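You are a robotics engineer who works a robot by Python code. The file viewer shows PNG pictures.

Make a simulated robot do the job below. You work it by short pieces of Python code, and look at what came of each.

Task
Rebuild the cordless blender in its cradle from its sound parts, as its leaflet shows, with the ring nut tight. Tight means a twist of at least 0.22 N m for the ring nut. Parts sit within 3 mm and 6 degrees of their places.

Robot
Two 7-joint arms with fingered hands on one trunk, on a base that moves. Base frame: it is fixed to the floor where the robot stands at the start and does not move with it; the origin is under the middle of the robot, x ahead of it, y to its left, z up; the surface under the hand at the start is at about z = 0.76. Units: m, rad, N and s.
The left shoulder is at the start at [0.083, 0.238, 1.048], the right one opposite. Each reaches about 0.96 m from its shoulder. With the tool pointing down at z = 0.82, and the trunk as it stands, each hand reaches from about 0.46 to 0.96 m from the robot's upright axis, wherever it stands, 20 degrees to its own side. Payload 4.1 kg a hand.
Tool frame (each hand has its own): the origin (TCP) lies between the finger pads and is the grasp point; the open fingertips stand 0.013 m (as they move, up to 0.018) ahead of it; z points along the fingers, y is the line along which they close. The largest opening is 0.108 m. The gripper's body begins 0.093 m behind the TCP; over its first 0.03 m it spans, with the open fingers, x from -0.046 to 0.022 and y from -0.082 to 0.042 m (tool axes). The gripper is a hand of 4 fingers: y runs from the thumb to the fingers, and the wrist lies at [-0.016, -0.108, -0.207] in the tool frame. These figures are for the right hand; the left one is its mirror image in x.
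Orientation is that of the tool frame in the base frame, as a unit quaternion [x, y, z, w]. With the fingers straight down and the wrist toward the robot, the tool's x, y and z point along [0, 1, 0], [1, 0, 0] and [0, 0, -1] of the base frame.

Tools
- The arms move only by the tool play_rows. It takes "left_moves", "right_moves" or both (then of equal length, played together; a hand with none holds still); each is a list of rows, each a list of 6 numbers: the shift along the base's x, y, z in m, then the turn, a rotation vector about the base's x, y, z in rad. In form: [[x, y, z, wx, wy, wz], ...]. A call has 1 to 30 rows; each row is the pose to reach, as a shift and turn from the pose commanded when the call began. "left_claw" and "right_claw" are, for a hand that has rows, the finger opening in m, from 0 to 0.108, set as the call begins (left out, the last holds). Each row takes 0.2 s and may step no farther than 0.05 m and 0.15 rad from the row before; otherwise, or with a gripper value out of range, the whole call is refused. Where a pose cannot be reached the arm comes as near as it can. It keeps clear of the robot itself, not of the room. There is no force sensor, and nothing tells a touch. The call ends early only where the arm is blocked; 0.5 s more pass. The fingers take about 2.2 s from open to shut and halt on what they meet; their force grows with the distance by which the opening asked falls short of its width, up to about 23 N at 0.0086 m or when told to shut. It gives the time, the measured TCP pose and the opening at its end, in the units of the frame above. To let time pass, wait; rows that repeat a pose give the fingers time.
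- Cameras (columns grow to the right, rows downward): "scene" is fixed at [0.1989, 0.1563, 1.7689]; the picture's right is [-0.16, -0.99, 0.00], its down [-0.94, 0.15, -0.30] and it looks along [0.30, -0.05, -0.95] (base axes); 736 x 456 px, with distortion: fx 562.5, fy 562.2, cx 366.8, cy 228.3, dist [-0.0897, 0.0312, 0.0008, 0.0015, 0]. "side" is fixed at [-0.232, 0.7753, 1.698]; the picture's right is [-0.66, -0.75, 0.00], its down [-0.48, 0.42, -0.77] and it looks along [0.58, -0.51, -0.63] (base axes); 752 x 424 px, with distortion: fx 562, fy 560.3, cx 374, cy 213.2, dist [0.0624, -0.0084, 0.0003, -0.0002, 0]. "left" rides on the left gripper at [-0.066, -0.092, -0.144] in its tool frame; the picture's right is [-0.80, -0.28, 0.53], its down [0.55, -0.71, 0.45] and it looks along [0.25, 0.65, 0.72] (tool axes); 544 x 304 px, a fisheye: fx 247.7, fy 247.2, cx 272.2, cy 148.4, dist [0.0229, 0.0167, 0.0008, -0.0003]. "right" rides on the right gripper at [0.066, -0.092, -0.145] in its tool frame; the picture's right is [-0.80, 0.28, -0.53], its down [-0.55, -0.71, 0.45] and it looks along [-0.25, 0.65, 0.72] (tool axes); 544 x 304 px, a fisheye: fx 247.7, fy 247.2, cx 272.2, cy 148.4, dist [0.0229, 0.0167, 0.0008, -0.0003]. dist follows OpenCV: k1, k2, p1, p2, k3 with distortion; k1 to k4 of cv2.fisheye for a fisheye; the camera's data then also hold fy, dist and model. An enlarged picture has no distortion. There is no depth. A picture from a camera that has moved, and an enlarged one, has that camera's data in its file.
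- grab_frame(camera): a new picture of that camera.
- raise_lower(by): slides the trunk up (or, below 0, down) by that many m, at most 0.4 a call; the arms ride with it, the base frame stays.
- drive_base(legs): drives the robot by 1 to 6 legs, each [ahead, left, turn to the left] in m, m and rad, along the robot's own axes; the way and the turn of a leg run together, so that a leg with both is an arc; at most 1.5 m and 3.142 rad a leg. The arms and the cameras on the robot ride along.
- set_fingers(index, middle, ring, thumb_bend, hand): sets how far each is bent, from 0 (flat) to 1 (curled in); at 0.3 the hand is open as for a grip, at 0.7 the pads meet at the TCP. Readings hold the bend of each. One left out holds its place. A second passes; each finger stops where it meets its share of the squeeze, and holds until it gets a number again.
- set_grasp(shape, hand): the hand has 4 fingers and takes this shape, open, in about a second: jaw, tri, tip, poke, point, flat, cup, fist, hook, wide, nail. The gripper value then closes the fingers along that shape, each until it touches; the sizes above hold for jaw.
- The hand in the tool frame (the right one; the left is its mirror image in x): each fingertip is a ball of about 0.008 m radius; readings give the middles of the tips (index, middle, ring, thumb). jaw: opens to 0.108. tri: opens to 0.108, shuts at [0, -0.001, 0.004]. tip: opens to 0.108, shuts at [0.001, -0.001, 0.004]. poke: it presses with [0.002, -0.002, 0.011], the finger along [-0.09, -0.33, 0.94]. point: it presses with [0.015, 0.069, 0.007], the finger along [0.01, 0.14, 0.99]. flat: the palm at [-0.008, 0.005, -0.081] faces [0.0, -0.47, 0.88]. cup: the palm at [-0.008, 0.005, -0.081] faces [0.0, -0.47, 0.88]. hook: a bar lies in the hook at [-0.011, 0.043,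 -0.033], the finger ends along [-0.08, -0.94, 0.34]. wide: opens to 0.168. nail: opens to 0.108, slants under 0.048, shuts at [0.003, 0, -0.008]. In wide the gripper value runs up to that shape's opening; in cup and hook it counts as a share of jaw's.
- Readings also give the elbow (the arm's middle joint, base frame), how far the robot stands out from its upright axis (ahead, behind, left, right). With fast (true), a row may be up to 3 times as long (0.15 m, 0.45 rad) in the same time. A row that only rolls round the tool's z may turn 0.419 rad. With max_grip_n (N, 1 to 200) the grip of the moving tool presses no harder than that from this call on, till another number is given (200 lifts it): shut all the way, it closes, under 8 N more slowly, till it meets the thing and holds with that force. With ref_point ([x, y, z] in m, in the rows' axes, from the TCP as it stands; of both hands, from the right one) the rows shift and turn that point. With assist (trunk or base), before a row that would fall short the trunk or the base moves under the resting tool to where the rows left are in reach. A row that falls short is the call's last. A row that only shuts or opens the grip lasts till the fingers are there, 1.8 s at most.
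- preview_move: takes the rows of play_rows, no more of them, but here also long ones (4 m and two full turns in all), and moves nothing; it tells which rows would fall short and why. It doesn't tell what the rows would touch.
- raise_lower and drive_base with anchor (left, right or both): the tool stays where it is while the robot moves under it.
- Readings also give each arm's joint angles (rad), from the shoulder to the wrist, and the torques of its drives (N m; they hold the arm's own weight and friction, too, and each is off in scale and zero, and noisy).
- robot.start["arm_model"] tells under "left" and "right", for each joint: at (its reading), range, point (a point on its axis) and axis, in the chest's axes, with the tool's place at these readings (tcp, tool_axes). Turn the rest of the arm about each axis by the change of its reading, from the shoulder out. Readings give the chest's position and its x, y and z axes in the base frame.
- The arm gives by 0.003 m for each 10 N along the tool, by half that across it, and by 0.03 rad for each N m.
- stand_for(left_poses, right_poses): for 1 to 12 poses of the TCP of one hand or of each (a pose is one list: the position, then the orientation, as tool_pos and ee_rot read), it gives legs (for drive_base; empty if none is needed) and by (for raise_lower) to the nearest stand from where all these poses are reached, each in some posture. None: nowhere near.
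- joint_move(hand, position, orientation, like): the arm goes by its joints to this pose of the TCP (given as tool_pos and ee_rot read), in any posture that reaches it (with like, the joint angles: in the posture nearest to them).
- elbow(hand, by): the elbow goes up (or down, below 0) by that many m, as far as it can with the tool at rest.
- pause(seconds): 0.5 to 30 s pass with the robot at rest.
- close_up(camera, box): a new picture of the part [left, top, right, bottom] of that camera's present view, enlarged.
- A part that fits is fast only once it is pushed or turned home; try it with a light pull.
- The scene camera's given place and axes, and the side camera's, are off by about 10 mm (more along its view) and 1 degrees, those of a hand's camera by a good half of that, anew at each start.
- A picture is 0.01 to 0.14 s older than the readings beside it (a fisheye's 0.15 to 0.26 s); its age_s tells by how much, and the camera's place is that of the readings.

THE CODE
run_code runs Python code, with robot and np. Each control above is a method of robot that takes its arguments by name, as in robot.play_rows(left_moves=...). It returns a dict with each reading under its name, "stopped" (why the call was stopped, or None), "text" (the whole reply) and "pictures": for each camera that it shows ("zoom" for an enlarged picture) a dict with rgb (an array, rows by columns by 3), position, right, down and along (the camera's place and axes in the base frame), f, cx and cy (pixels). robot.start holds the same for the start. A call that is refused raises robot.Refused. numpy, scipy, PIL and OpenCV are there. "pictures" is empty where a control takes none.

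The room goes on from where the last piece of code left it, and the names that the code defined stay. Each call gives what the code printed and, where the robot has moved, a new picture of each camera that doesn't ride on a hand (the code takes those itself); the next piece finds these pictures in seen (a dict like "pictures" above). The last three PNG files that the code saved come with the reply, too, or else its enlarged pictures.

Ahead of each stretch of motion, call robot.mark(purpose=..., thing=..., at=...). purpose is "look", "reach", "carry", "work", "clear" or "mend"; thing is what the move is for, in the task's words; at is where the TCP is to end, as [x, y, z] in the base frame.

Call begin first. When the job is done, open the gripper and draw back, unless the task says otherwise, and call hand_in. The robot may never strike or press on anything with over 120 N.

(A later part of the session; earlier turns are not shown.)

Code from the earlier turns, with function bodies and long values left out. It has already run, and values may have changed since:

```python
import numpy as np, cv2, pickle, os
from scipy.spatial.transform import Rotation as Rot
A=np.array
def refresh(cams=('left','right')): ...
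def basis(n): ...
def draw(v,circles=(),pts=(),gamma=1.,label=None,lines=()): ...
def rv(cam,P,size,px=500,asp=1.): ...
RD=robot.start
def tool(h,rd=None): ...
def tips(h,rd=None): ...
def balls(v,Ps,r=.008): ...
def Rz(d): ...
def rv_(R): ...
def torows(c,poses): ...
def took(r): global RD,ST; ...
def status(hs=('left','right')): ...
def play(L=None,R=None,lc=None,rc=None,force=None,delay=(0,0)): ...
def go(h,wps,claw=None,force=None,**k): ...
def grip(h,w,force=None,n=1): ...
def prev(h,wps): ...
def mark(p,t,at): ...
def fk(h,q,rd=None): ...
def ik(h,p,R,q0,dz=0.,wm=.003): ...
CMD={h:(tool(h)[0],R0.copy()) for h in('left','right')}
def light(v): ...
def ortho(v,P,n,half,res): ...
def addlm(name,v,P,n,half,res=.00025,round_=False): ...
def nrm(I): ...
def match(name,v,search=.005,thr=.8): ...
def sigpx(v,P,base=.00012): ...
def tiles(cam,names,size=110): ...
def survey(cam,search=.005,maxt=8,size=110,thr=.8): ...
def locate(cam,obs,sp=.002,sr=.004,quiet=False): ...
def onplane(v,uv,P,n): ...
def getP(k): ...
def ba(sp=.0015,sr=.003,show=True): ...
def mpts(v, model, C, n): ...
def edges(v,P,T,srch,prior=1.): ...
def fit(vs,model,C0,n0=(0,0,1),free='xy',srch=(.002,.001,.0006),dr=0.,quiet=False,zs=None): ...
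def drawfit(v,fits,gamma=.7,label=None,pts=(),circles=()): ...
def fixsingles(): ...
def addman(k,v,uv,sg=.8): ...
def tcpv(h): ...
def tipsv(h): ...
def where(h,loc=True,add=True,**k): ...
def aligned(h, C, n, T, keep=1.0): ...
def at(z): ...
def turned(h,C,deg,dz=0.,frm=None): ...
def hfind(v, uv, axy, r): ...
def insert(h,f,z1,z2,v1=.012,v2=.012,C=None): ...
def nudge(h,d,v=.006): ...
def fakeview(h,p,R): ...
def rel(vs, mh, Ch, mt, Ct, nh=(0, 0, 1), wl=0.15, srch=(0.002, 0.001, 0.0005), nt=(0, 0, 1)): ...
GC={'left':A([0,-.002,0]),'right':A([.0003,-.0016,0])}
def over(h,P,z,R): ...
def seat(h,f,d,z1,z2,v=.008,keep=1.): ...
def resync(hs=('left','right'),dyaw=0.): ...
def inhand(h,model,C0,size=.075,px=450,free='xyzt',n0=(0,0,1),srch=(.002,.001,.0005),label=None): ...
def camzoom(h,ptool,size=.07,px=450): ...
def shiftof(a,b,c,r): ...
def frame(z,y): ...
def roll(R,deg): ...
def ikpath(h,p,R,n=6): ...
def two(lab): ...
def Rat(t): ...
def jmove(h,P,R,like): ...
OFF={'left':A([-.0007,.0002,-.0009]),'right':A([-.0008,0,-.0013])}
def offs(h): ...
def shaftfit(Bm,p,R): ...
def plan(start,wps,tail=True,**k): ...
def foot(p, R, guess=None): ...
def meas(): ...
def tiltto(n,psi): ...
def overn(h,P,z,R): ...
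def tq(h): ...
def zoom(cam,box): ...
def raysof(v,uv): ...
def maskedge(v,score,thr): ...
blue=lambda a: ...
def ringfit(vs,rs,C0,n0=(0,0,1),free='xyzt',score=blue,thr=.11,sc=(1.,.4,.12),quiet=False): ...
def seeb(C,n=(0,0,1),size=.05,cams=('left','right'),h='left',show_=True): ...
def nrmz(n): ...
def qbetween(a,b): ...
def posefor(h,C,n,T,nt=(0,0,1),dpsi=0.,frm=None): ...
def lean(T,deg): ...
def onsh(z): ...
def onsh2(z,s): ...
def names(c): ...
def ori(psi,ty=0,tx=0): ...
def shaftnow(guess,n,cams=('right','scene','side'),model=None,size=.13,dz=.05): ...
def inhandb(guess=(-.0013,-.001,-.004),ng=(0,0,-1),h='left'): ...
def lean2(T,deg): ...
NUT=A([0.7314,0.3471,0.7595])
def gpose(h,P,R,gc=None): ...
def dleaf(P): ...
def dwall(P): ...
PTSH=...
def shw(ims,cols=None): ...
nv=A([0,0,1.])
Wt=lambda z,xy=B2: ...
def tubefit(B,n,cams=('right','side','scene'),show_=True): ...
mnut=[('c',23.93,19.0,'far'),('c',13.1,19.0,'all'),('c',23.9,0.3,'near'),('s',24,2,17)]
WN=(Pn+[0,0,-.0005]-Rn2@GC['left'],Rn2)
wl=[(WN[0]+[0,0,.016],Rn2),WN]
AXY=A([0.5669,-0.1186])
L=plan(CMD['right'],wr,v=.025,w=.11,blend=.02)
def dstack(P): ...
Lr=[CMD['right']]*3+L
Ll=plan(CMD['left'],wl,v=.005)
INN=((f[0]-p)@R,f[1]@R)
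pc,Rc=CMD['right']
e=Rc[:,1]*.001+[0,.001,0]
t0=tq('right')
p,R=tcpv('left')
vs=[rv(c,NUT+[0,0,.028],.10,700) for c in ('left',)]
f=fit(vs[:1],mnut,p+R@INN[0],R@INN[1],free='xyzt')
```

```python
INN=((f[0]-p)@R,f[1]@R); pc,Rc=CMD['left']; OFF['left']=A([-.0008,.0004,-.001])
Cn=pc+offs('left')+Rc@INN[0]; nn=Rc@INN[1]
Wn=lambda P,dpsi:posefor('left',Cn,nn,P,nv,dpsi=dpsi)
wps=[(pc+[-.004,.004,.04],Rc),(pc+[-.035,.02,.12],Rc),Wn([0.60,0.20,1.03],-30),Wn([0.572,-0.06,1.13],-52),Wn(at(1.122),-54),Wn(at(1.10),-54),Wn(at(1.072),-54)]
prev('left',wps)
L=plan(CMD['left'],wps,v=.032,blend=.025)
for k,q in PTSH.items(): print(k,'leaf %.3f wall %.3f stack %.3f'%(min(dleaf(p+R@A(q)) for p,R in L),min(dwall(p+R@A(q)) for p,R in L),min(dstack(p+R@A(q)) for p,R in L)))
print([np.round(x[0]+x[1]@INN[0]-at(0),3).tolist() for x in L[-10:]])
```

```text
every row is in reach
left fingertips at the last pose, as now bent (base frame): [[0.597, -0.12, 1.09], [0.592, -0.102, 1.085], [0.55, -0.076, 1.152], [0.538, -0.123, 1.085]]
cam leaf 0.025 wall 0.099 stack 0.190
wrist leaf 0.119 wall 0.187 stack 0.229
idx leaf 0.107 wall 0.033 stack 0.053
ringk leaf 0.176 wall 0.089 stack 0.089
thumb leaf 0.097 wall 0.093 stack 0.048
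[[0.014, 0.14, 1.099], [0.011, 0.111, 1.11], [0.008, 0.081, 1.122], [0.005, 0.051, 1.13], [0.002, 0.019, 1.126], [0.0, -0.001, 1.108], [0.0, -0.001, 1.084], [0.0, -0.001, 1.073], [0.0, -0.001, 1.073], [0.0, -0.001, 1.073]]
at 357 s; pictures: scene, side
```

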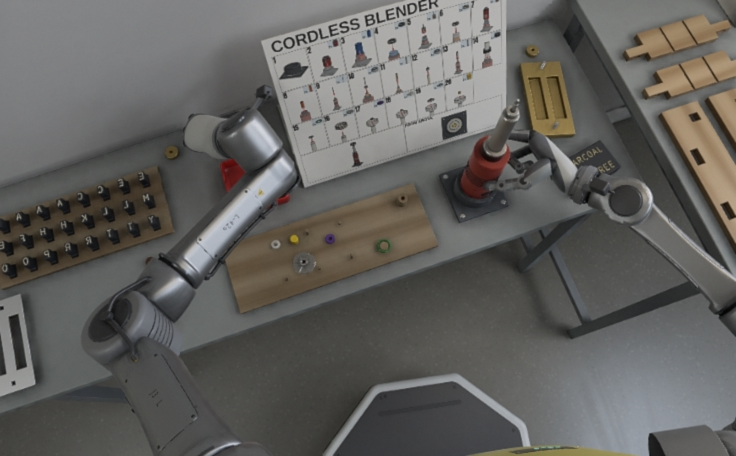

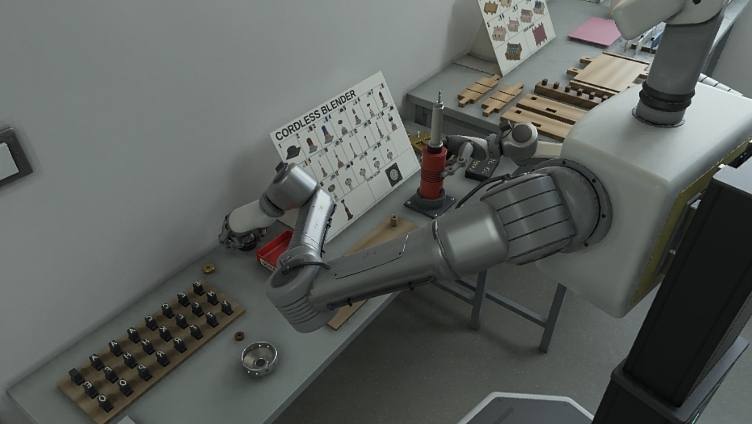

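```python
wps[-1]=Wn(at(1.056),-54)
go('left',wps,v=.03,blend=.025)
refresh(['left','right','scene','side']); p,R=where('left')
vs=[rv(c,at(1.065),.12,700) for c in ('left','side','scene')]
f=fit(vs,mnut,p+R@INN[0],R@INN[1],free='xyzt'); print('grip pt in tool',np.round((f[0]+f[1]*.0142-p)@R*1e3,1),np.round(np.degrees(np.arcsin((f[1]@R)[:2])),1),RD['left_width'])
shw([drawfit(v,[f],gamma=.6) for v in vs])
```

```text
locate ('left', 151) n 14 in 14 med 0.28 corr mm [-0.1  0.7  0.3] deg [ 0.1  -0.09  0.19] sd mm [0.77 0.61 0.34]
left vis [ 0.5681 -0.1159  1.0741] vis-cmd [-1.   1.4 -0.4] [ 0.45 -0.25 -0.46] read-cmd [-0.1 -0.9  0.2] [ 0.32 -0.29 -0.53] w 0.0395
fit [ 0.5671 -0.1181  1.0555] tilt deg [-1.05 -1.69] ['left 71%', 'side 74%', 'scene 9%'] 
grip pt in tool [-1.  -2.   4.7] [-15.6   0.9] 0.0395
at 364 s; pictures: scene, side, p14.png
```

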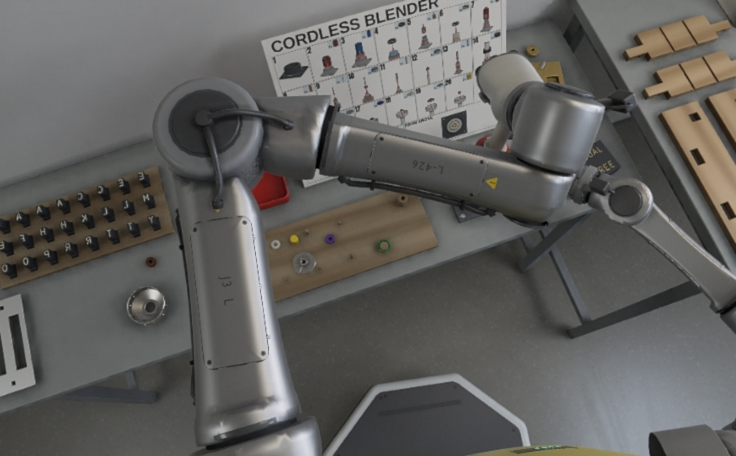

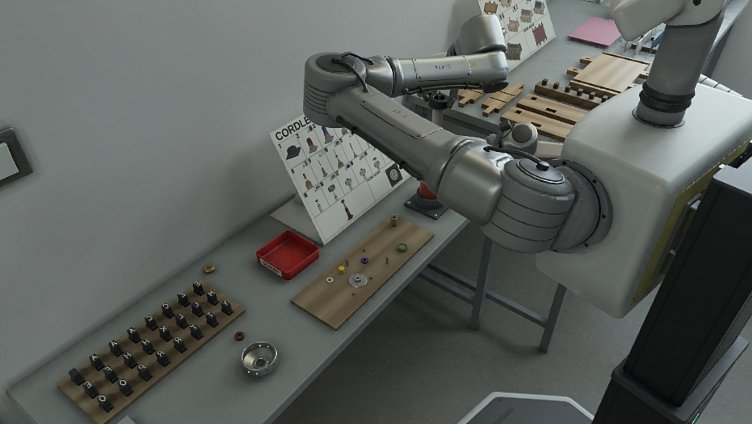

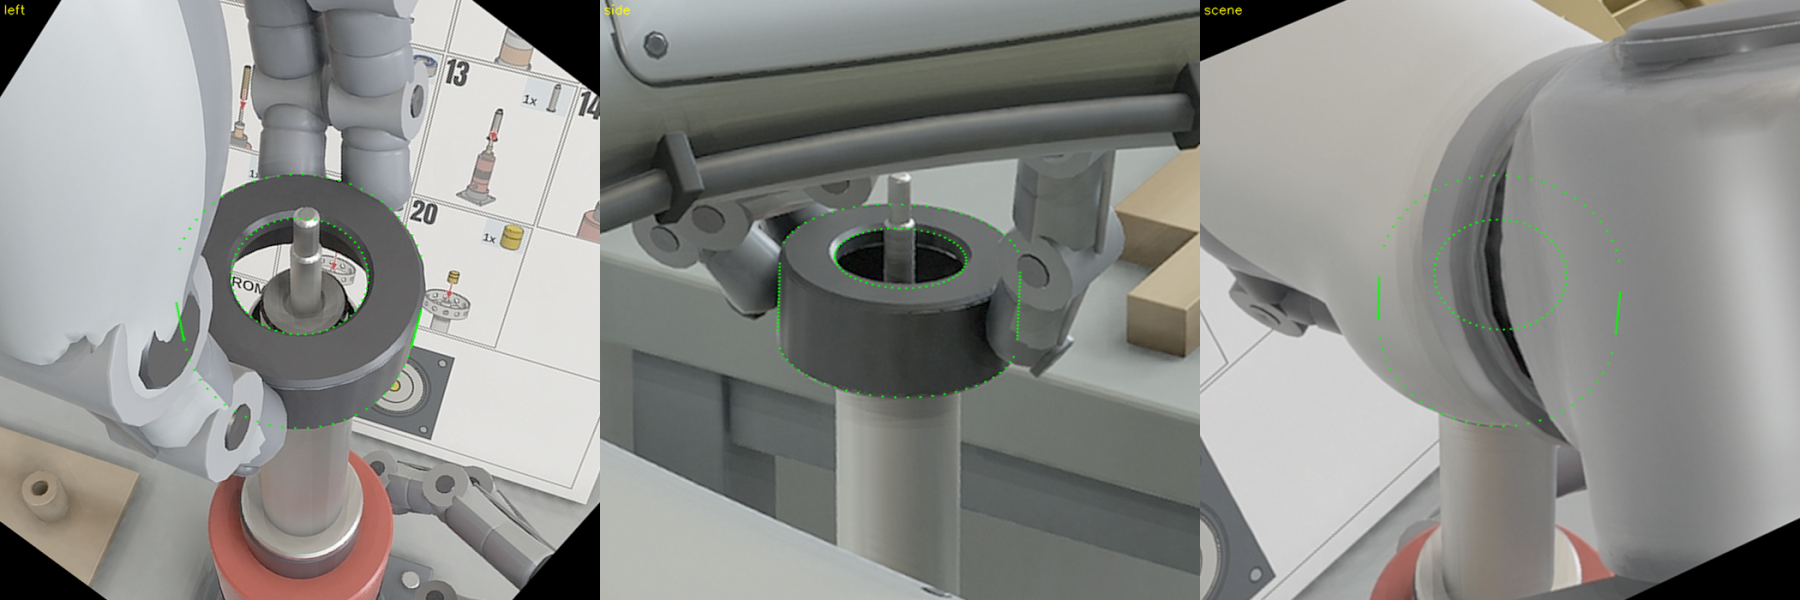

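```python
Ct=f[0]+f[1]*.019
d,F=rel(vs[:2],[('c',23.93,0,'far'),('c',13.1,0,'all'),('s',24,-17,-2)],Ct,[('s',3,-5,5),('s',2.3,8,16),('s',12.5,-75,-45)],A([0.5674,-0.1186,Ct[2]]),nh=f[1],wl=.1)
XY=Ct[:2]-d[:2]
w1=posefor('left',Ct,f[1],[*XY,1.066],nv); w2=posefor('left',Ct,f[1],[*XY,1.043],nv)
t0=tq('left'); go('left',[w1,w2],v=.006,blend=.002); print('dtq',np.round(tq('left')-t0,2))
refresh(['left','right','scene','side']); p,R=where('left')
vs=[rv(c,at(1.05),.16,700) for c in ('left','side','right')]
f=fit(vs[:2],mnut,A([*XY,1.024]),nv,free='xyzt'); print('grip pt in tool',np.round((f[0]+f[1]*.0142-p)@R*1e3,1),np.round(np.degrees(np.arcsin((f[1]@R)[:2])),1),RD['left_width'])
shw([drawfit(v,[f],gamma=.6) for v in vs])
```

```text
left held [ 0.5668 -0.1186  1.0745] 74% target [ 0.5682 -0.1191  1.0745] 70% side -1.19 along -0.98 mm
side held [ 0.5669 -0.1187  1.0745] 71% target [ 0.5661 -0.1174  1.0745] 73% side 0.32 along 1.46 mm
offset mm [-1.07  0.72]
dtq [ 0.42  0.26 -0.01  0.92 -0.02 -0.08 -0.01]
locate ('left', 152) n 15 in 15 med 0.27 corr mm [-0.4  0.4 -0.8] deg [ 0.08 -0.01  0.13] sd mm [0.59 0.52 0.3 ]
left vis [ 0.5687 -0.1162  1.0415] vis-cmd [-1.5  1.8 -1.4] [ 0.34 -0.24 -0.45] read-cmd [-1.8  0.9 -0.6] [ 0.28 -0.18 -0.57] w 0.0395
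fit [ 0.5675 -0.1188  1.0232] tilt deg [-0.63 -0.06] ['left 50%', 'side 40%'] 
grip pt in tool [-1.  -2.   4.6] [-15.6   0.2] 0.0395
at 366 s; pictures: scene, side, p15.png
```

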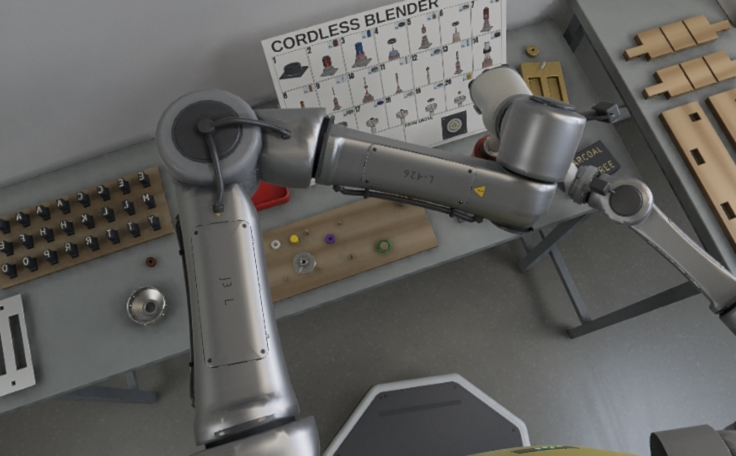

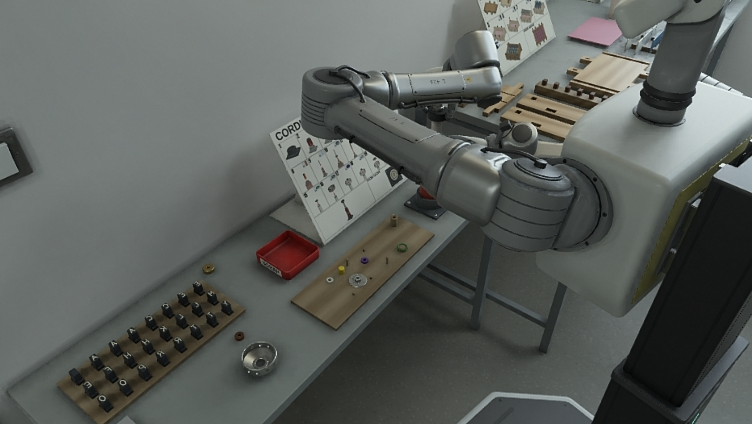

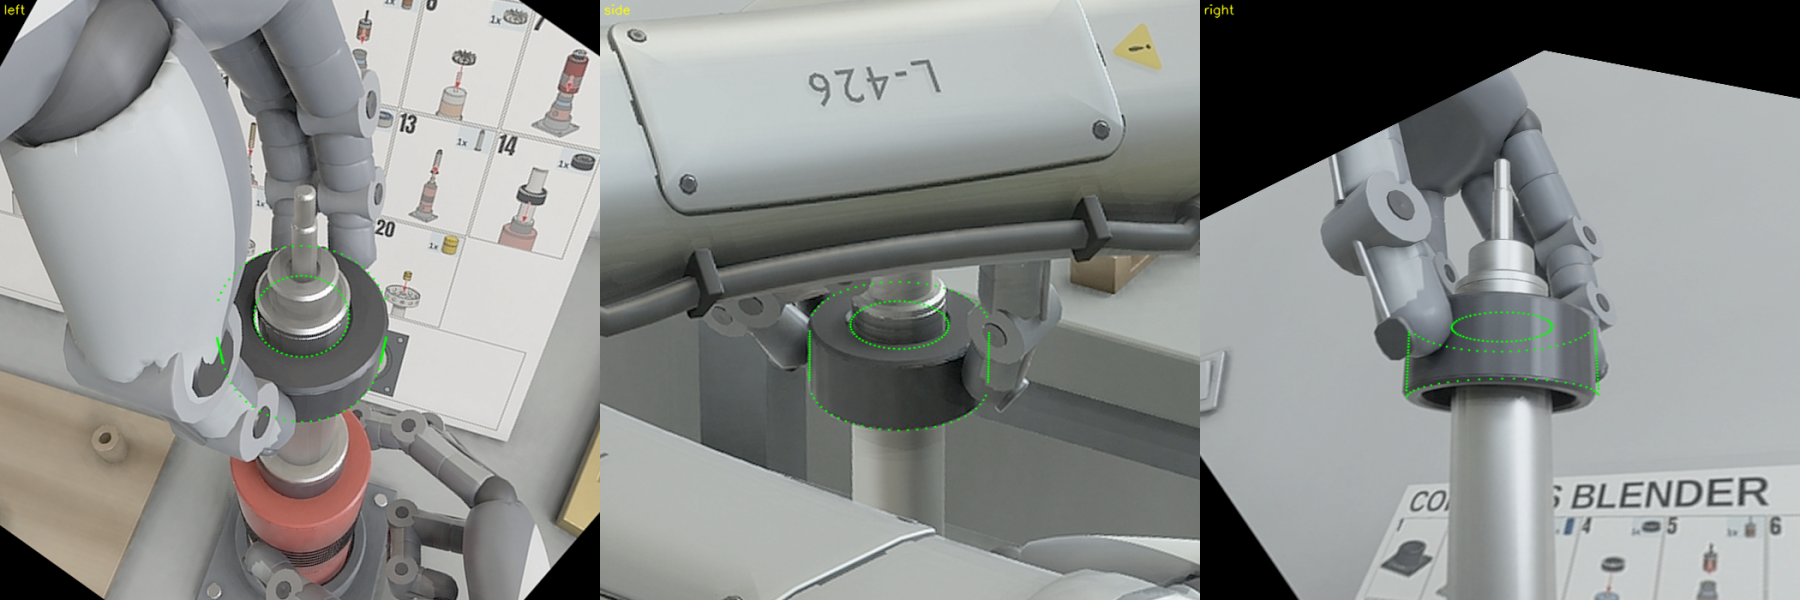

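```python
pc,Rc=CMD['left']; Cm=f[0]+f[1]*.0175; ax=nrmz(Rc[:,1]*[1,1,0])
def lean3(T,deg):
    Q=Rot.from_rotvec(ax*np.radians(deg)).as_matrix(); return A(T)+Q@(pc-Cm),Q@Rc
wps=[lean3([0.5673,-0.1186,1.030],-10),lean3([0.5672,-0.1185,1.0],-10)]
print(np.degrees(np.arcsin(wps[0][1].T@nv))); prev('left',wps)
t0=tq('left'); go('left',wps,v=.007,w=.04,blend=.004); print('dtq',np.round(tq('left')-t0,2))
refresh(['left','right','scene','side']); p,R=where('left')
vs=[rv(c,at(1.04),.18,700) for c in ('left','side','right')]
shw([draw(v,gamma=.7) for v in vs]); print(RD['left_width'])
```

```text
[-25.9882   0.5436 -64.0052]
every row is in reach
left fingertips at the last pose, as now bent (base frame): [[0.598, -0.12, 1.002], [0.593, -0.104, 0.995], [0.55, -0.065, 1.054], [0.539, -0.124, 0.997]]
dtq [-0.35 -1.07 -0.4   0.9  -0.02  0.09 -0.07]
locate ('left', 153) n 12 in 12 med 0.46 corr mm [-0.1  0.7 -1. ] deg [-0.01  0.02 -0.01] sd mm [0.4  0.22 0.22]
left vis [ 0.5686 -0.1155  1.0005] vis-cmd [-1.3  1.8 -1.7] [-0.   -0.43 -0.47] read-cmd [-1.1  1.2 -0.6] [ 0.09 -0.47 -0.55] w 0.0396
0.0396
at 369 s; pictures: scene, side, p16.png
```

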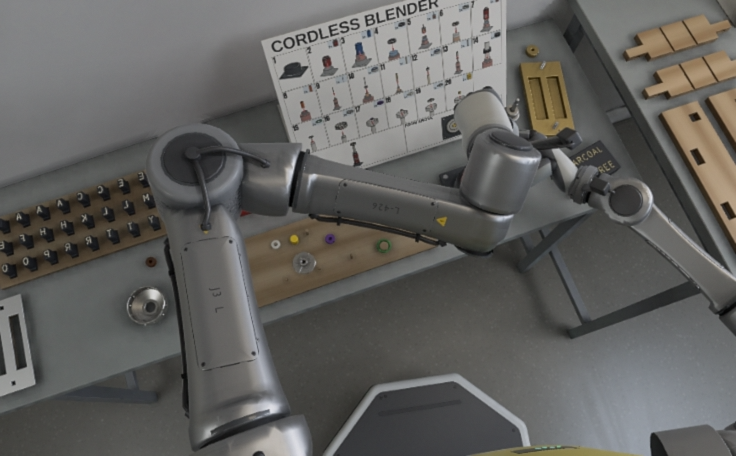

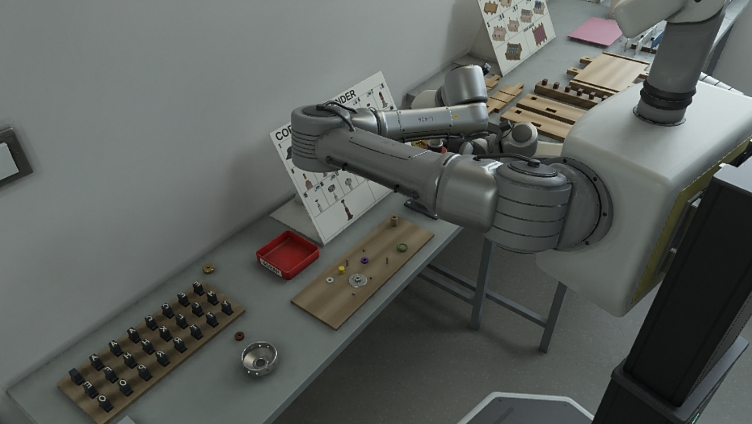

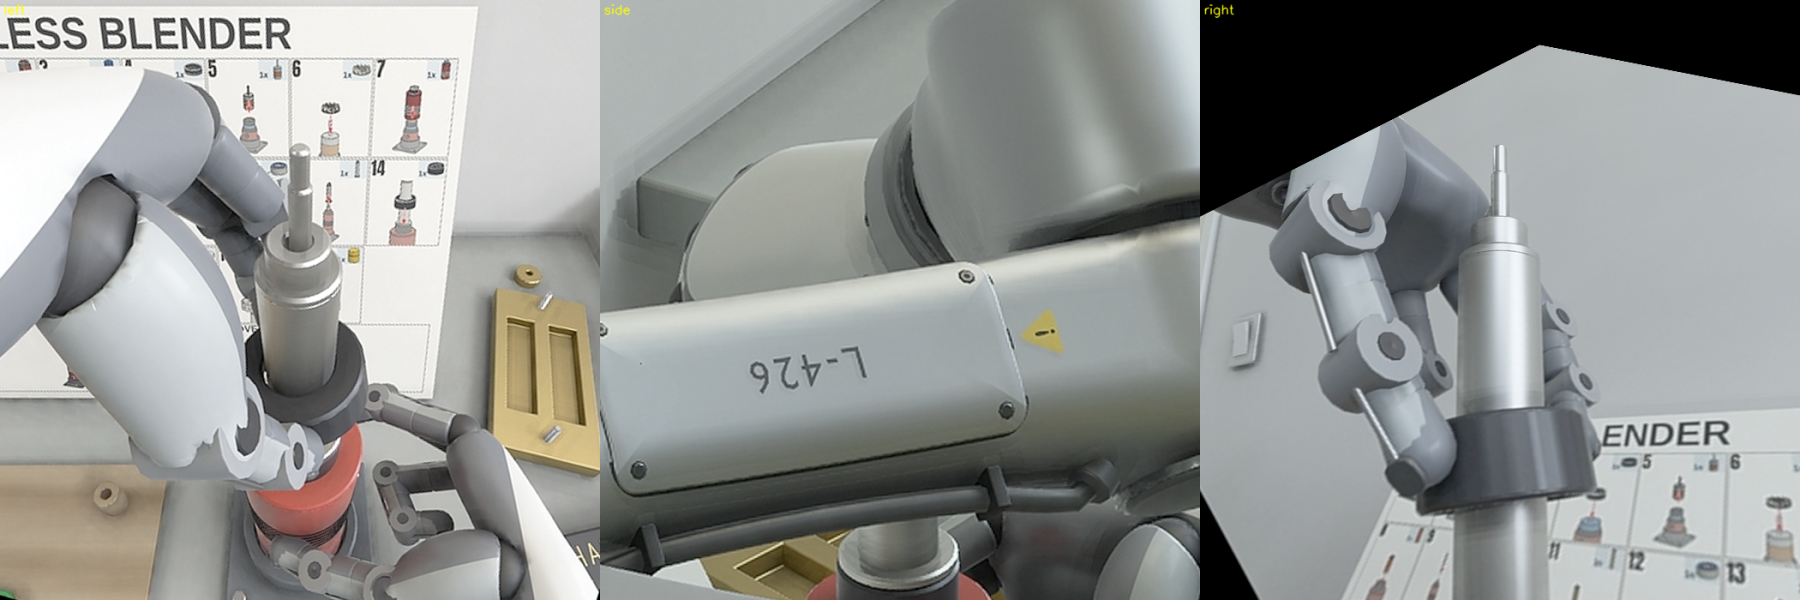

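```python
wps=[lean3([0.5671,-0.1187,0.985],-8.5),lean3([0.5671,-0.1187,0.9725],-7)]
t0=tq('left'); go('left',wps,v=.007,w=.04,blend=.004); print('dtq',np.round(tq('left')-t0,2))
refresh(['left','right'])
v0=rv('right',at(.955),.08,600); v1=rv('left',at(1.02),.2,600)
grip('left',0.060,n=3)
refresh(['left','right','scene','side']); p,R=where('left'); where('right')
vs=[rv('right',at(.955),.08,600),rv('left',at(.955),.1,600),rv('side',at(.955),.1,600)]
shw([draw(v0,gamma=.7),draw(v1,gamma=.7)]+[draw(v,gamma=.7) for v in vs]); print(RD['left_width'])
```

```text
dtq [ 0.13 -0.56  0.61  0.07  0.02 -0.04  0.06]
locate ('left', 155) n 11 in 11 med 0.42 corr mm [ 0.4  1.3 -1.1] deg [ 0.04 -0.12  0.01] sd mm [0.41 0.26 0.26]
left vis [ 0.5689 -0.1157  0.9732] vis-cmd [-0.9  1.9 -1.5] [ 0.1  -0.32 -0.53] read-cmd [-0.8  0.8 -0.5] [ 0.09 -0.39 -0.65] w 0.06
locate ('right', 155) n 14 in 14 med 0.65 corr mm [ 0.7 -0.4 -0.6] deg [ 0.06 -0.01  0.1 ] sd mm [0.33 0.23 0.5 ]
right vis [ 0.5685 -0.1219  0.875 ] vis-cmd [-1.5  0.  -3. ] [-0.06  0.78  0.13] read-cmd [-0.9  1.  -1. ] [-0.15  0.77  0.07] w 0.0488
0.06
at 373 s; pictures: scene, side, p17.png
```

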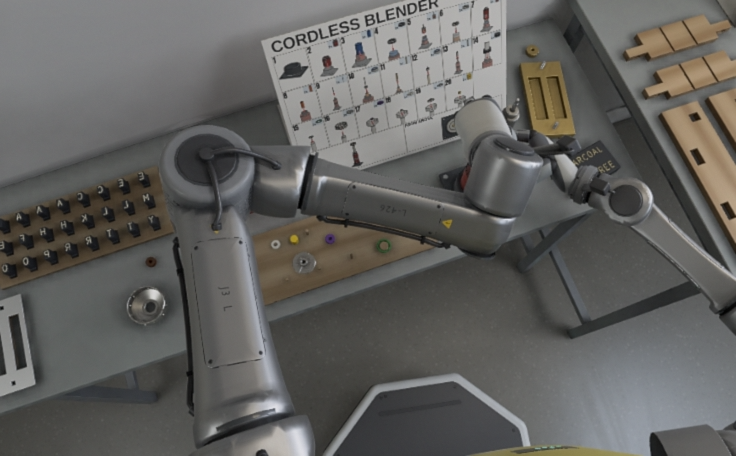

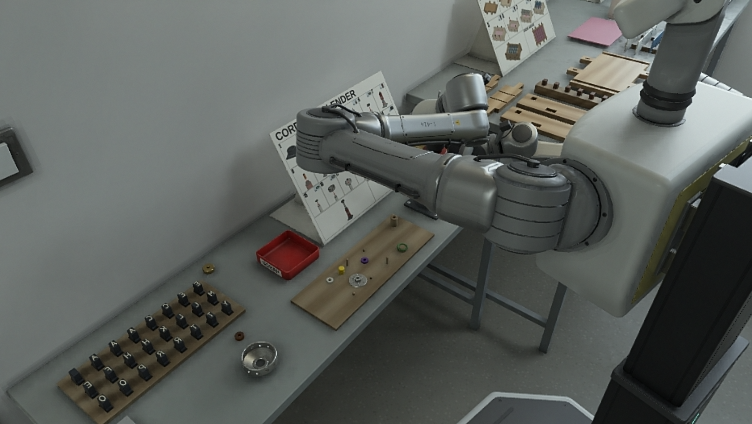

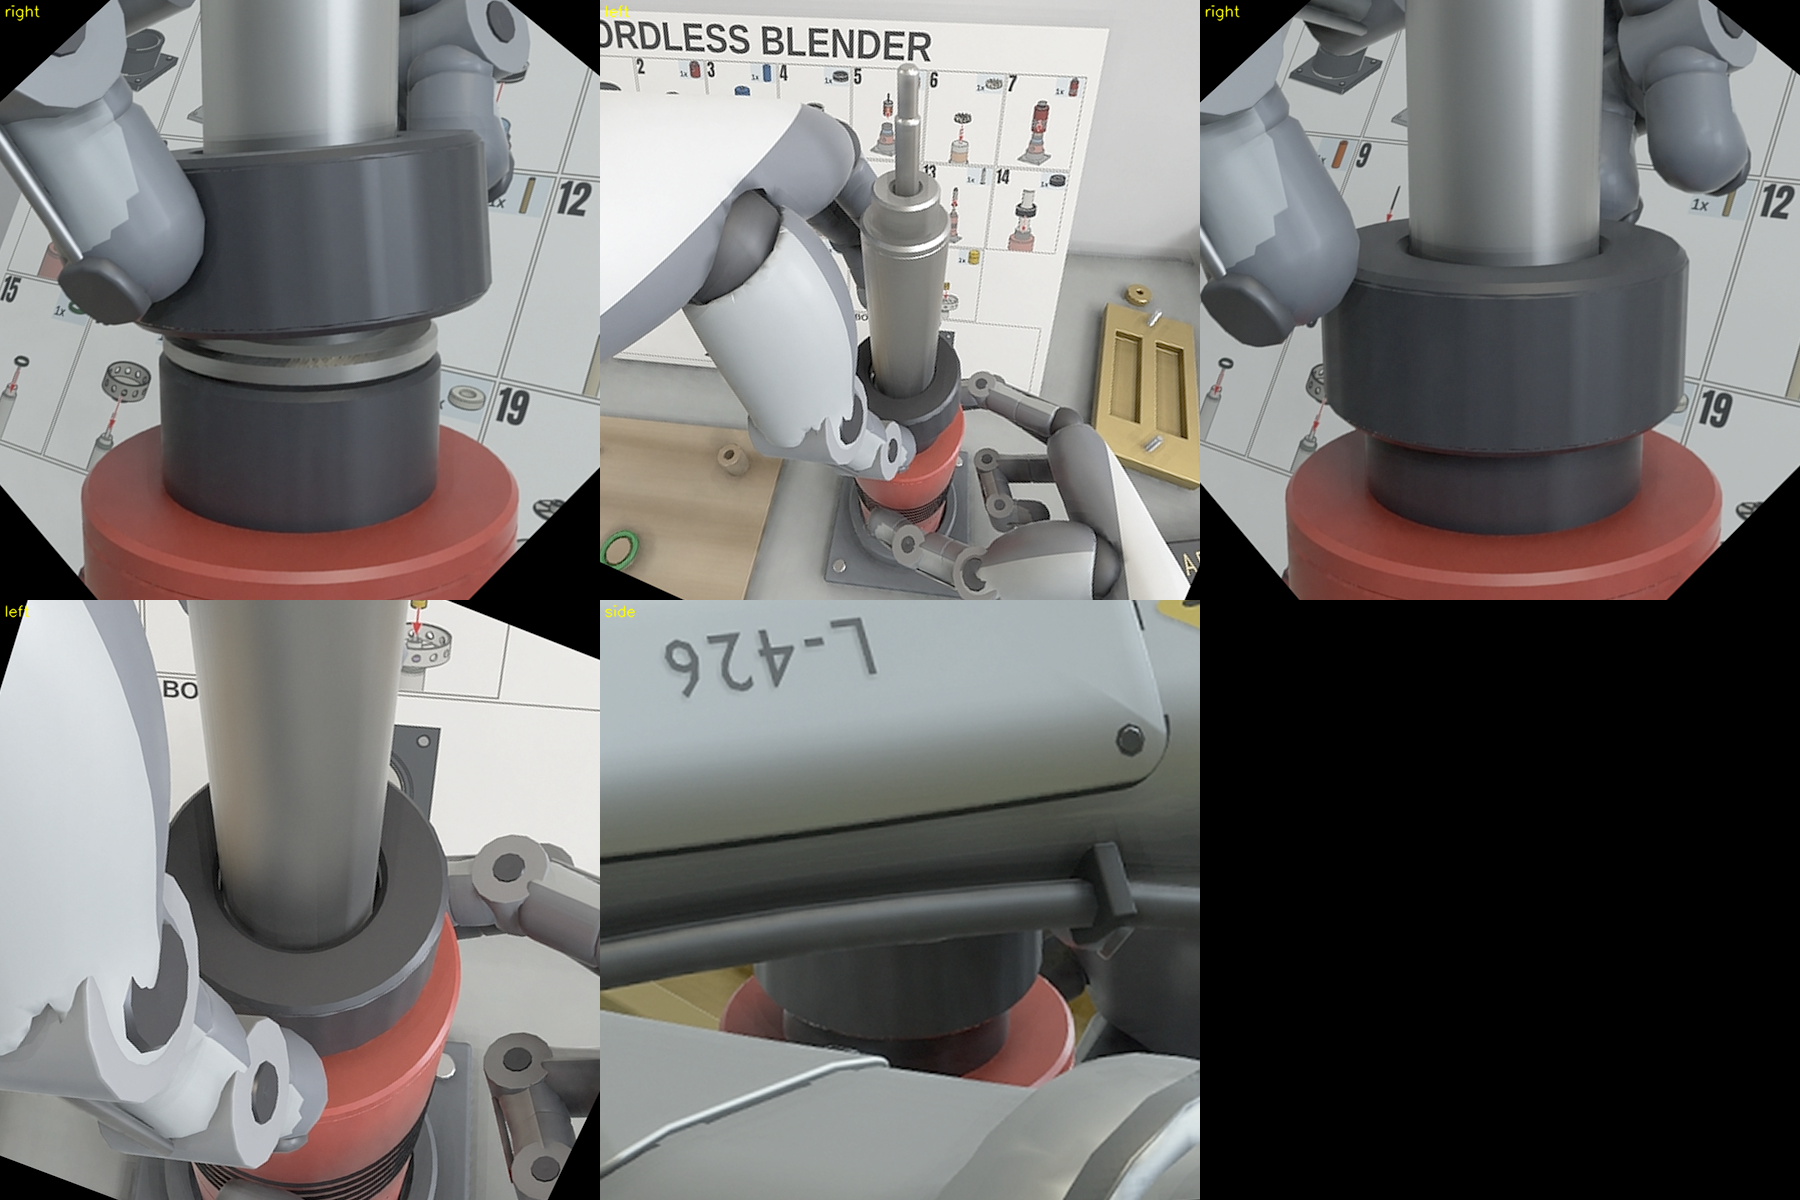

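```python
mnr=[('c',24,18.6,(-70,70)),('c',23.9,0.9,(-70,70)),('s',24,3,16)]
mhs=[('c',30,-1.0,(-70,70)),('c',19,0,(-60,60)),('s',30,-25,-8)]
def nutz(show_=False,z0=None):
    v=rv('right',at(.945),.08,800)
    a=fit([v],mnr,at(z0 or NZ[-1]),free='z',srch=(.0015,.0008,.0004),quiet=True); b=fit([v],mhs,at(.930),free='z',srch=(.0015,.0008,.0004),quiet=True)
    print('nut bottom %.4f shoulder %.4f gap %.2f mm'%(a[0][2],b[0][2],(a[0][2]-b[0][2])*1e3))
    if show_: shw([drawfit(v,[a,b],gamma=.55)])
    return a[0][2],v
NZ=[0.9415]
z,v=nutz(True)
GC['left']=A([0.0008,-0.0021,0.0037])
def NP_(psi,zb,ty=-25,gc=None): return gpose('left',at(zb+.0102),ori(psi,ty,-1),gc)
for a,b in ((35,-110),(40,-135),(45,-150)):
    w=[NP_(a,z)]+[NP_(s,z) for s in np.linspace(a,b,12)[1:]]
    print(a,b); prev('left',w)
q=A(RD['left_joint angles'])
for s in [25,35,45,35,15]+list(range(0,-160,-15)):
    x=NP_(s,z); r=ik('left',x[0],x[1],q); q=r[0]; print(s,np.round(q,2),np.round(r[1:],3))
print(robot.start['arm_model']['left']['range'])
```

```text
nut bottom 0.9419 shoulder 0.9300 gap 11.91 mm
35 -110
every row is in reach
left fingertips at the last pose, as now bent (base frame): [[0.543, -0.153, 0.957], [0.56, -0.159, 0.948], [0.617, -0.129, 0.999], [0.582, -0.086, 0.951]]
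40 -135
every row is in reach
left fingertips at the last pose, as now bent (base frame): [[0.531, -0.14, 0.957], [0.544, -0.153, 0.948], [0.607, -0.149, 0.999], [0.594, -0.096, 0.951]]
45 -150
left hand would fall short: row 12 (row 12: joint 6 at its end (1 is at the shoulder); short by 0.002 m and 0.209 rad; no clear posture reaches the last pose from here; it does with the base 0.1 m ahead and 0.0 to the left; it does with the tool turned by [-0.157, -0.471, -0.14] rad about the base axes; with assist the robot looks for a place from which the rows are in reach)
left fingertips at the last pose, as now bent (base frame): [[0.527, -0.13, 0.957], [0.536, -0.145, 0.948], [0.598, -0.159, 0.999], [0.599, -0.103, 0.951]]
25 [ 1.32  0.4  -1.47  2.03  0.54 -1.68  2.49] [0.    0.332]
35 [ 1.39  0.35 -1.51  2.    0.63 -1.78  2.69] [0.    0.231]
45 [ 1.46  0.29 -1.54  1.96  0.76 -1.86  2.88] [0.    0.127]
35 [ 1.39  0.35 -1.51  2.    0.63 -1.78  2.69] [0.    0.232]
15 [ 1.25  0.45 -1.42  2.05  0.48 -1.55  2.28] [0.    0.454]
0 [ 1.17  0.51 -1.33  2.05  0.48 -1.35  1.98] [0.    0.464]
-15 [ 1.14  0.55 -1.27  2.02  0.6  -1.14  1.67] [0.    0.491]
-30 [ 1.15  0.59 -1.23  1.97  0.81 -0.95  1.32] [0.    0.548]
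-45 [ 1.18  0.58 -1.19  1.88  1.13 -0.86  0.9 ] [0.    0.637]
-60 [ 1.18  0.53 -1.09  1.74  1.46 -0.93  0.42] [0.    0.773]
-75 [ 1.19  0.44 -0.99  1.56  1.68 -1.11  0.02] [0.    0.842]
-90 [ 1.26  0.36 -0.98  1.36  1.86 -1.29 -0.32] [0.    0.722]
-105 [ 1.37  0.26 -1.04  1.12  2.03 -1.45 -0.63] [0.   0.56]
-120 [ 1.49  0.14 -1.15  0.85  2.16 -1.62 -0.95] [0.    0.386]
-135 [ 1.58 -0.07 -1.15  0.45  2.12 -1.87 -1.3 ] [0.    0.133]
-150 [ 1.61 -0.16 -1.11  0.37  1.98 -2.01 -1.52] [0.012 0.   ]
[[-1.15192, 2.96706], [-0.40143, 2.56563], [-2.56563, 2.56563], [0.03491, 2.51327], [-2.86234, 2.86234], [-2.00713, 2.00713], [-3.00197, 3.00197]]
at 373 s; pictures: scene, side, p18.png
```

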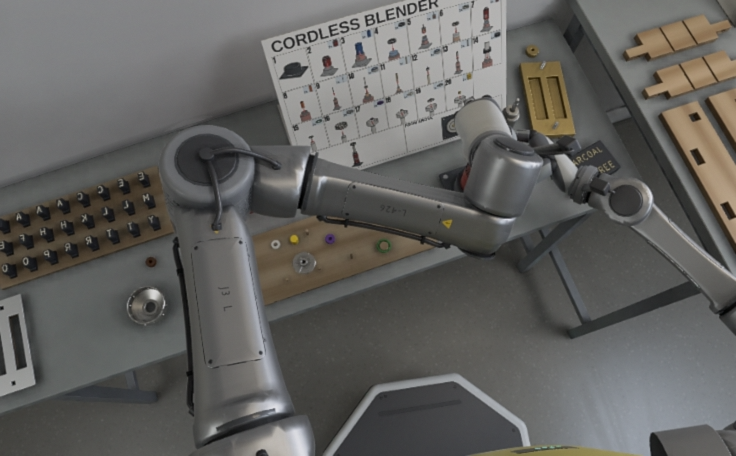

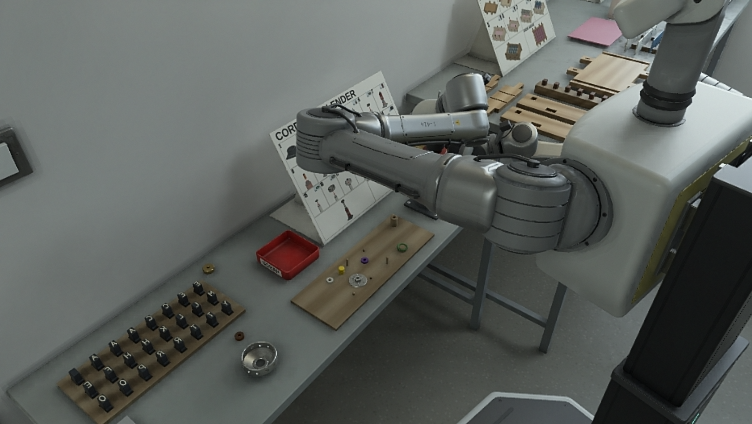

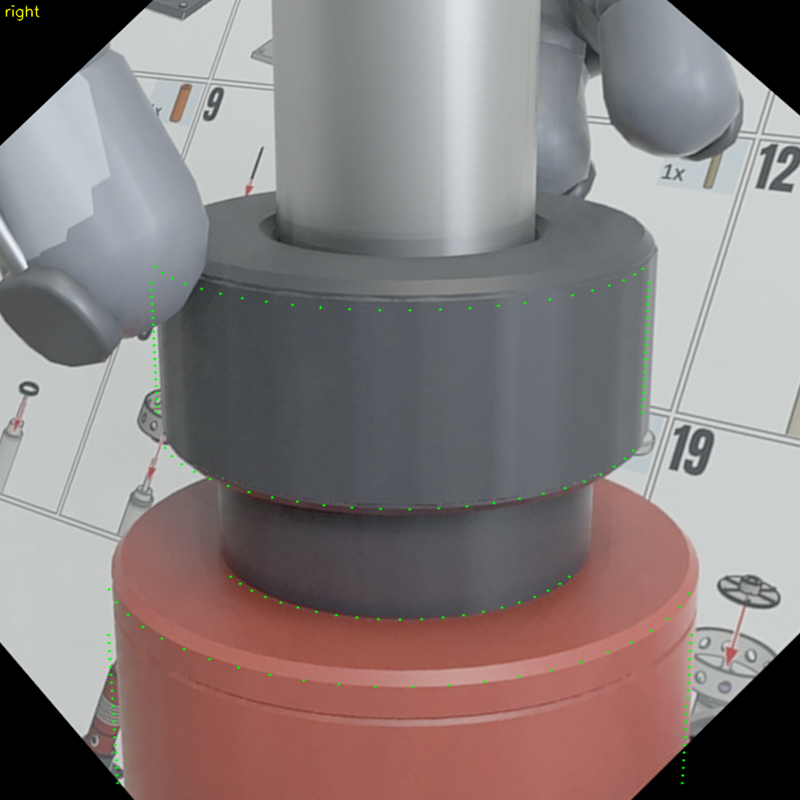

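```python
NZ=[z]
OFFS={30:[-1.0,1.8,-1.5],15:[-1.0,1.7,-1.5],-45:[-0.9,0.5,-1.1],-120:[-1.8,0.0,-0.9]}
def offpsi(psi):
    ks=sorted(OFFS); return A([np.interp(psi,ks,[OFFS[k][i] for k in ks]) for i in range(3)])*1e-3
def NP_(psi,zb,ty=-25):
    R=ori(psi,ty,-1); return at(zb+.0102)-offpsi(psi)-R@GC['left'],R
def orbit(a,b,z0,z1,step=7.5):
    n=max(3,int(np.ceil(abs(b-a)/step))+2); s=np.linspace(0,1,400)
    t=np.arange(1,n+1)/n; ramp=min(.5,2./n); vmax=1/(1-ramp)
    u_=np.where(t<ramp,vmax*t**2/(2*ramp),np.where(t>1-ramp,1-vmax*(1-t)**2/(2*ramp),vmax*(t-ramp/2)))
    return [NP_(a+(b-a)*k,z0+(z1-z0)*k) for k in u_]+[NP_(b,z1)]
mark('work','ring nut',NP_(-120,z)[0])
go('left',[NP_(15,z)],v=.008)
grip('left',0.0,force=10,n=6); print('w',RD['left_width'])
refresh(['right']); nutz()
t0=tq('left'); tr=tq('right')
play(orbit(15,-120,z,z-.0008))
refresh(['left','right']); p,R=where('left'); print('w',RD['left_width'],'right dtq',np.round(tq('right')-tr,2))
z,v=nutz(); NZ.append(z)
shw([draw(v,gamma=.6),draw(rv('left',at(1.0),.2,800),gamma=.8)])
```

```text
w 0.0419
nut bottom 0.9422 shoulder 0.9302 gap 11.97 mm
locate ('left', 158) n 3 in 3 med 0.13 corr mm [ 0.5 -1.1 -0.8] deg [-0.13 -0.08  0.07] sd mm [1.1  1.17 0.41]
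left vis [ 0.5676 -0.1221  0.955 ] vis-cmd [-0.8 -1.3 -1. ] [-0.54  0.02 -0.27] read-cmd [0.2 0.8 0.3] [-0.51  0.11 -0.37] w 0.0406
w 0.0406 right dtq [-0.72 -0.55 -0.66 -0.65 -0.08 -0.23 -0.04]
nut bottom 0.9420 shoulder 0.9297 gap 12.33 mm
at 382 s; pictures: scene, side, p19.png
```

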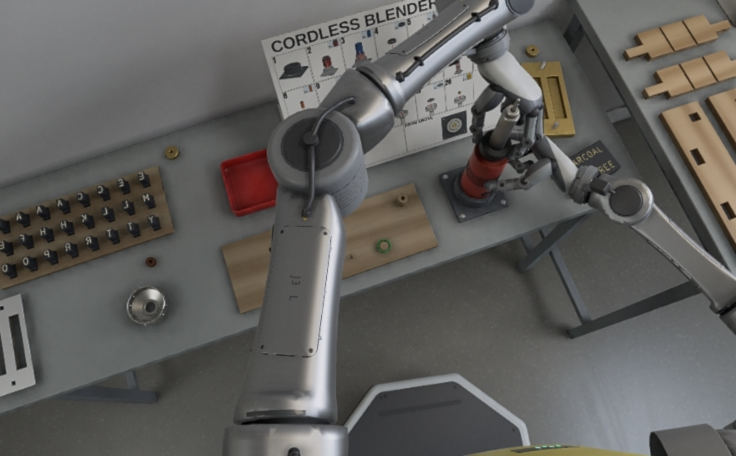

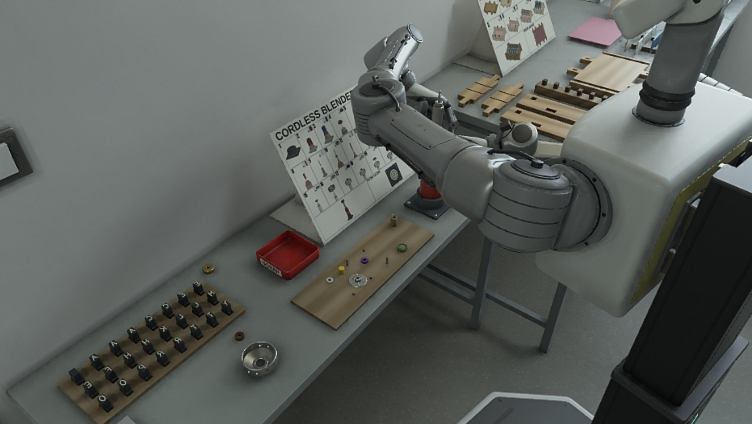

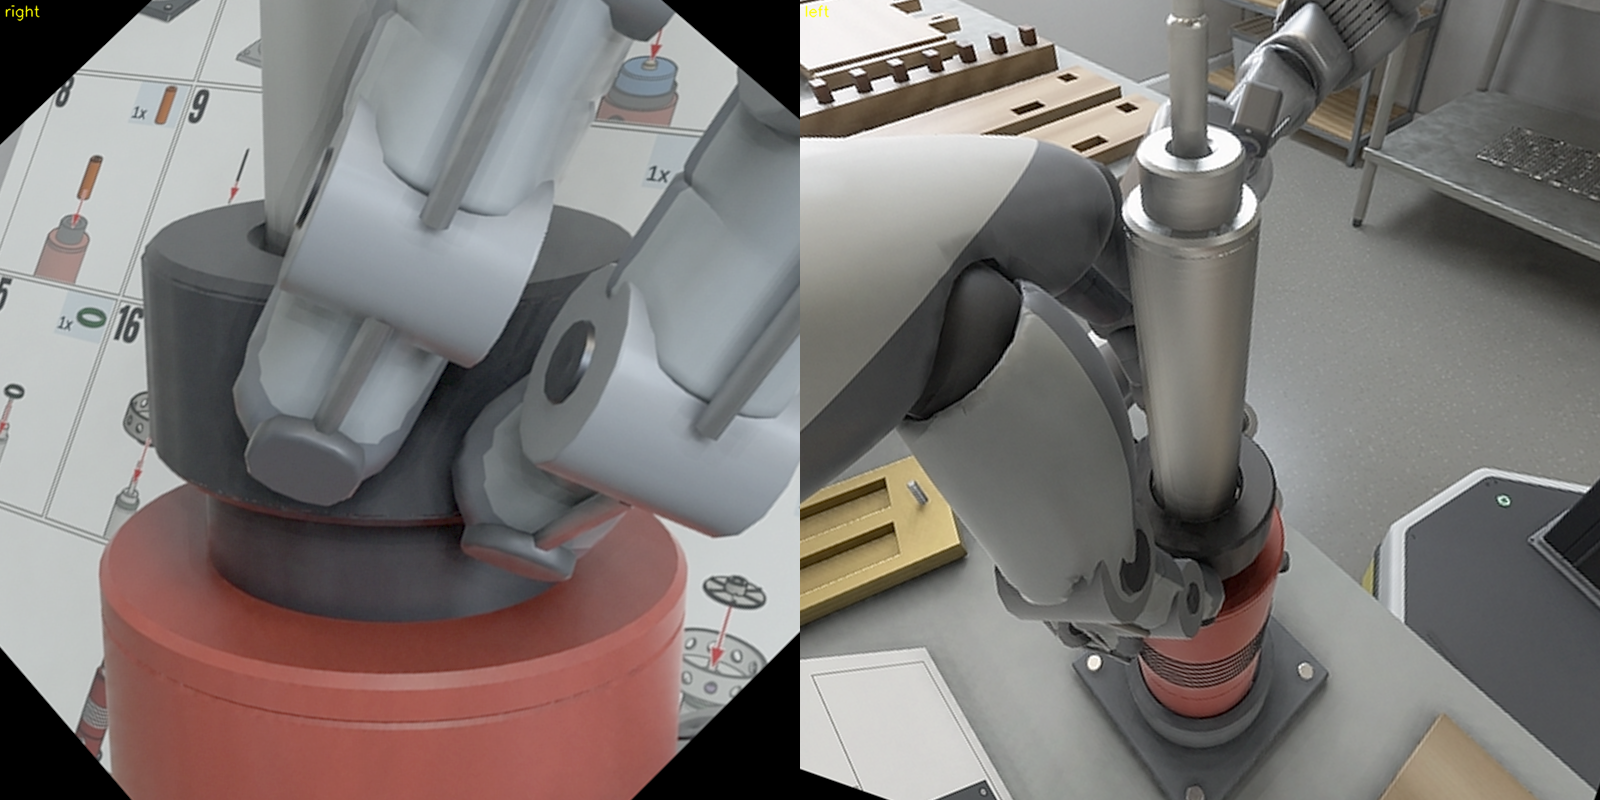

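```python
OFFS[-120]=[-2.2,0.2,-0.9]
def gapmm(show_=False):
    v=rv('right',at(.942),.06,900); g=v['rgb'].astype(np.float32)
    b=fit([v],[('c',19,0,(-50,50)),('s',30,-14,-8),('c',30,-1.0,(-60,60))],at(.930),free='xyz',srch=(.002,.0008,.0004),quiet=True)
    best=None
    for dz in (0,):
        a=fit([v],[('c',23.9,0.9,(-35,60)),('c',24,19.6,(-30,60))],A([b[0][0],b[0][1],NZ[-1]]),free='z',srch=(.0007,.0004),quiet=True)
    print('gap %.2f mm'%((a[0][2]-b[0][2])*1e3),'good %d%%'%(100*v['E'][1].mean()),np.round(b[0],4))
    if show_: shw([drawfit(v,[a,b],gamma=.5)])
    return .930+a[0][2]-b[0][2]
z=.9411; NZ[-1]=z
play([CMD['left']]*2+orbit(-120,30,z,z,step=8.2),lc=0.062)
refresh(['left','right']); p,R=where('left')
z=gapmm(True)
```

```text
locate ('left', 159) n 17 in 17 med 0.40 corr mm [-0.5  0.8 -0.7] deg [-0.04 -0.02  0.1 ] sd mm [0.21 0.16 0.16]
left vis [ 0.5678 -0.1163  0.9559] vis-cmd [-1.4  2.3 -0.6] [ 0.09 -0.42 -0.21] read-cmd [-1.7  0.9  0.5] [ 0.28 -0.5  -0.21] w 0.0615
gap 11.24 mm good 62% [ 0.5666 -0.1178  0.9296]
at 388 s; pictures: scene, side, p20.png
```

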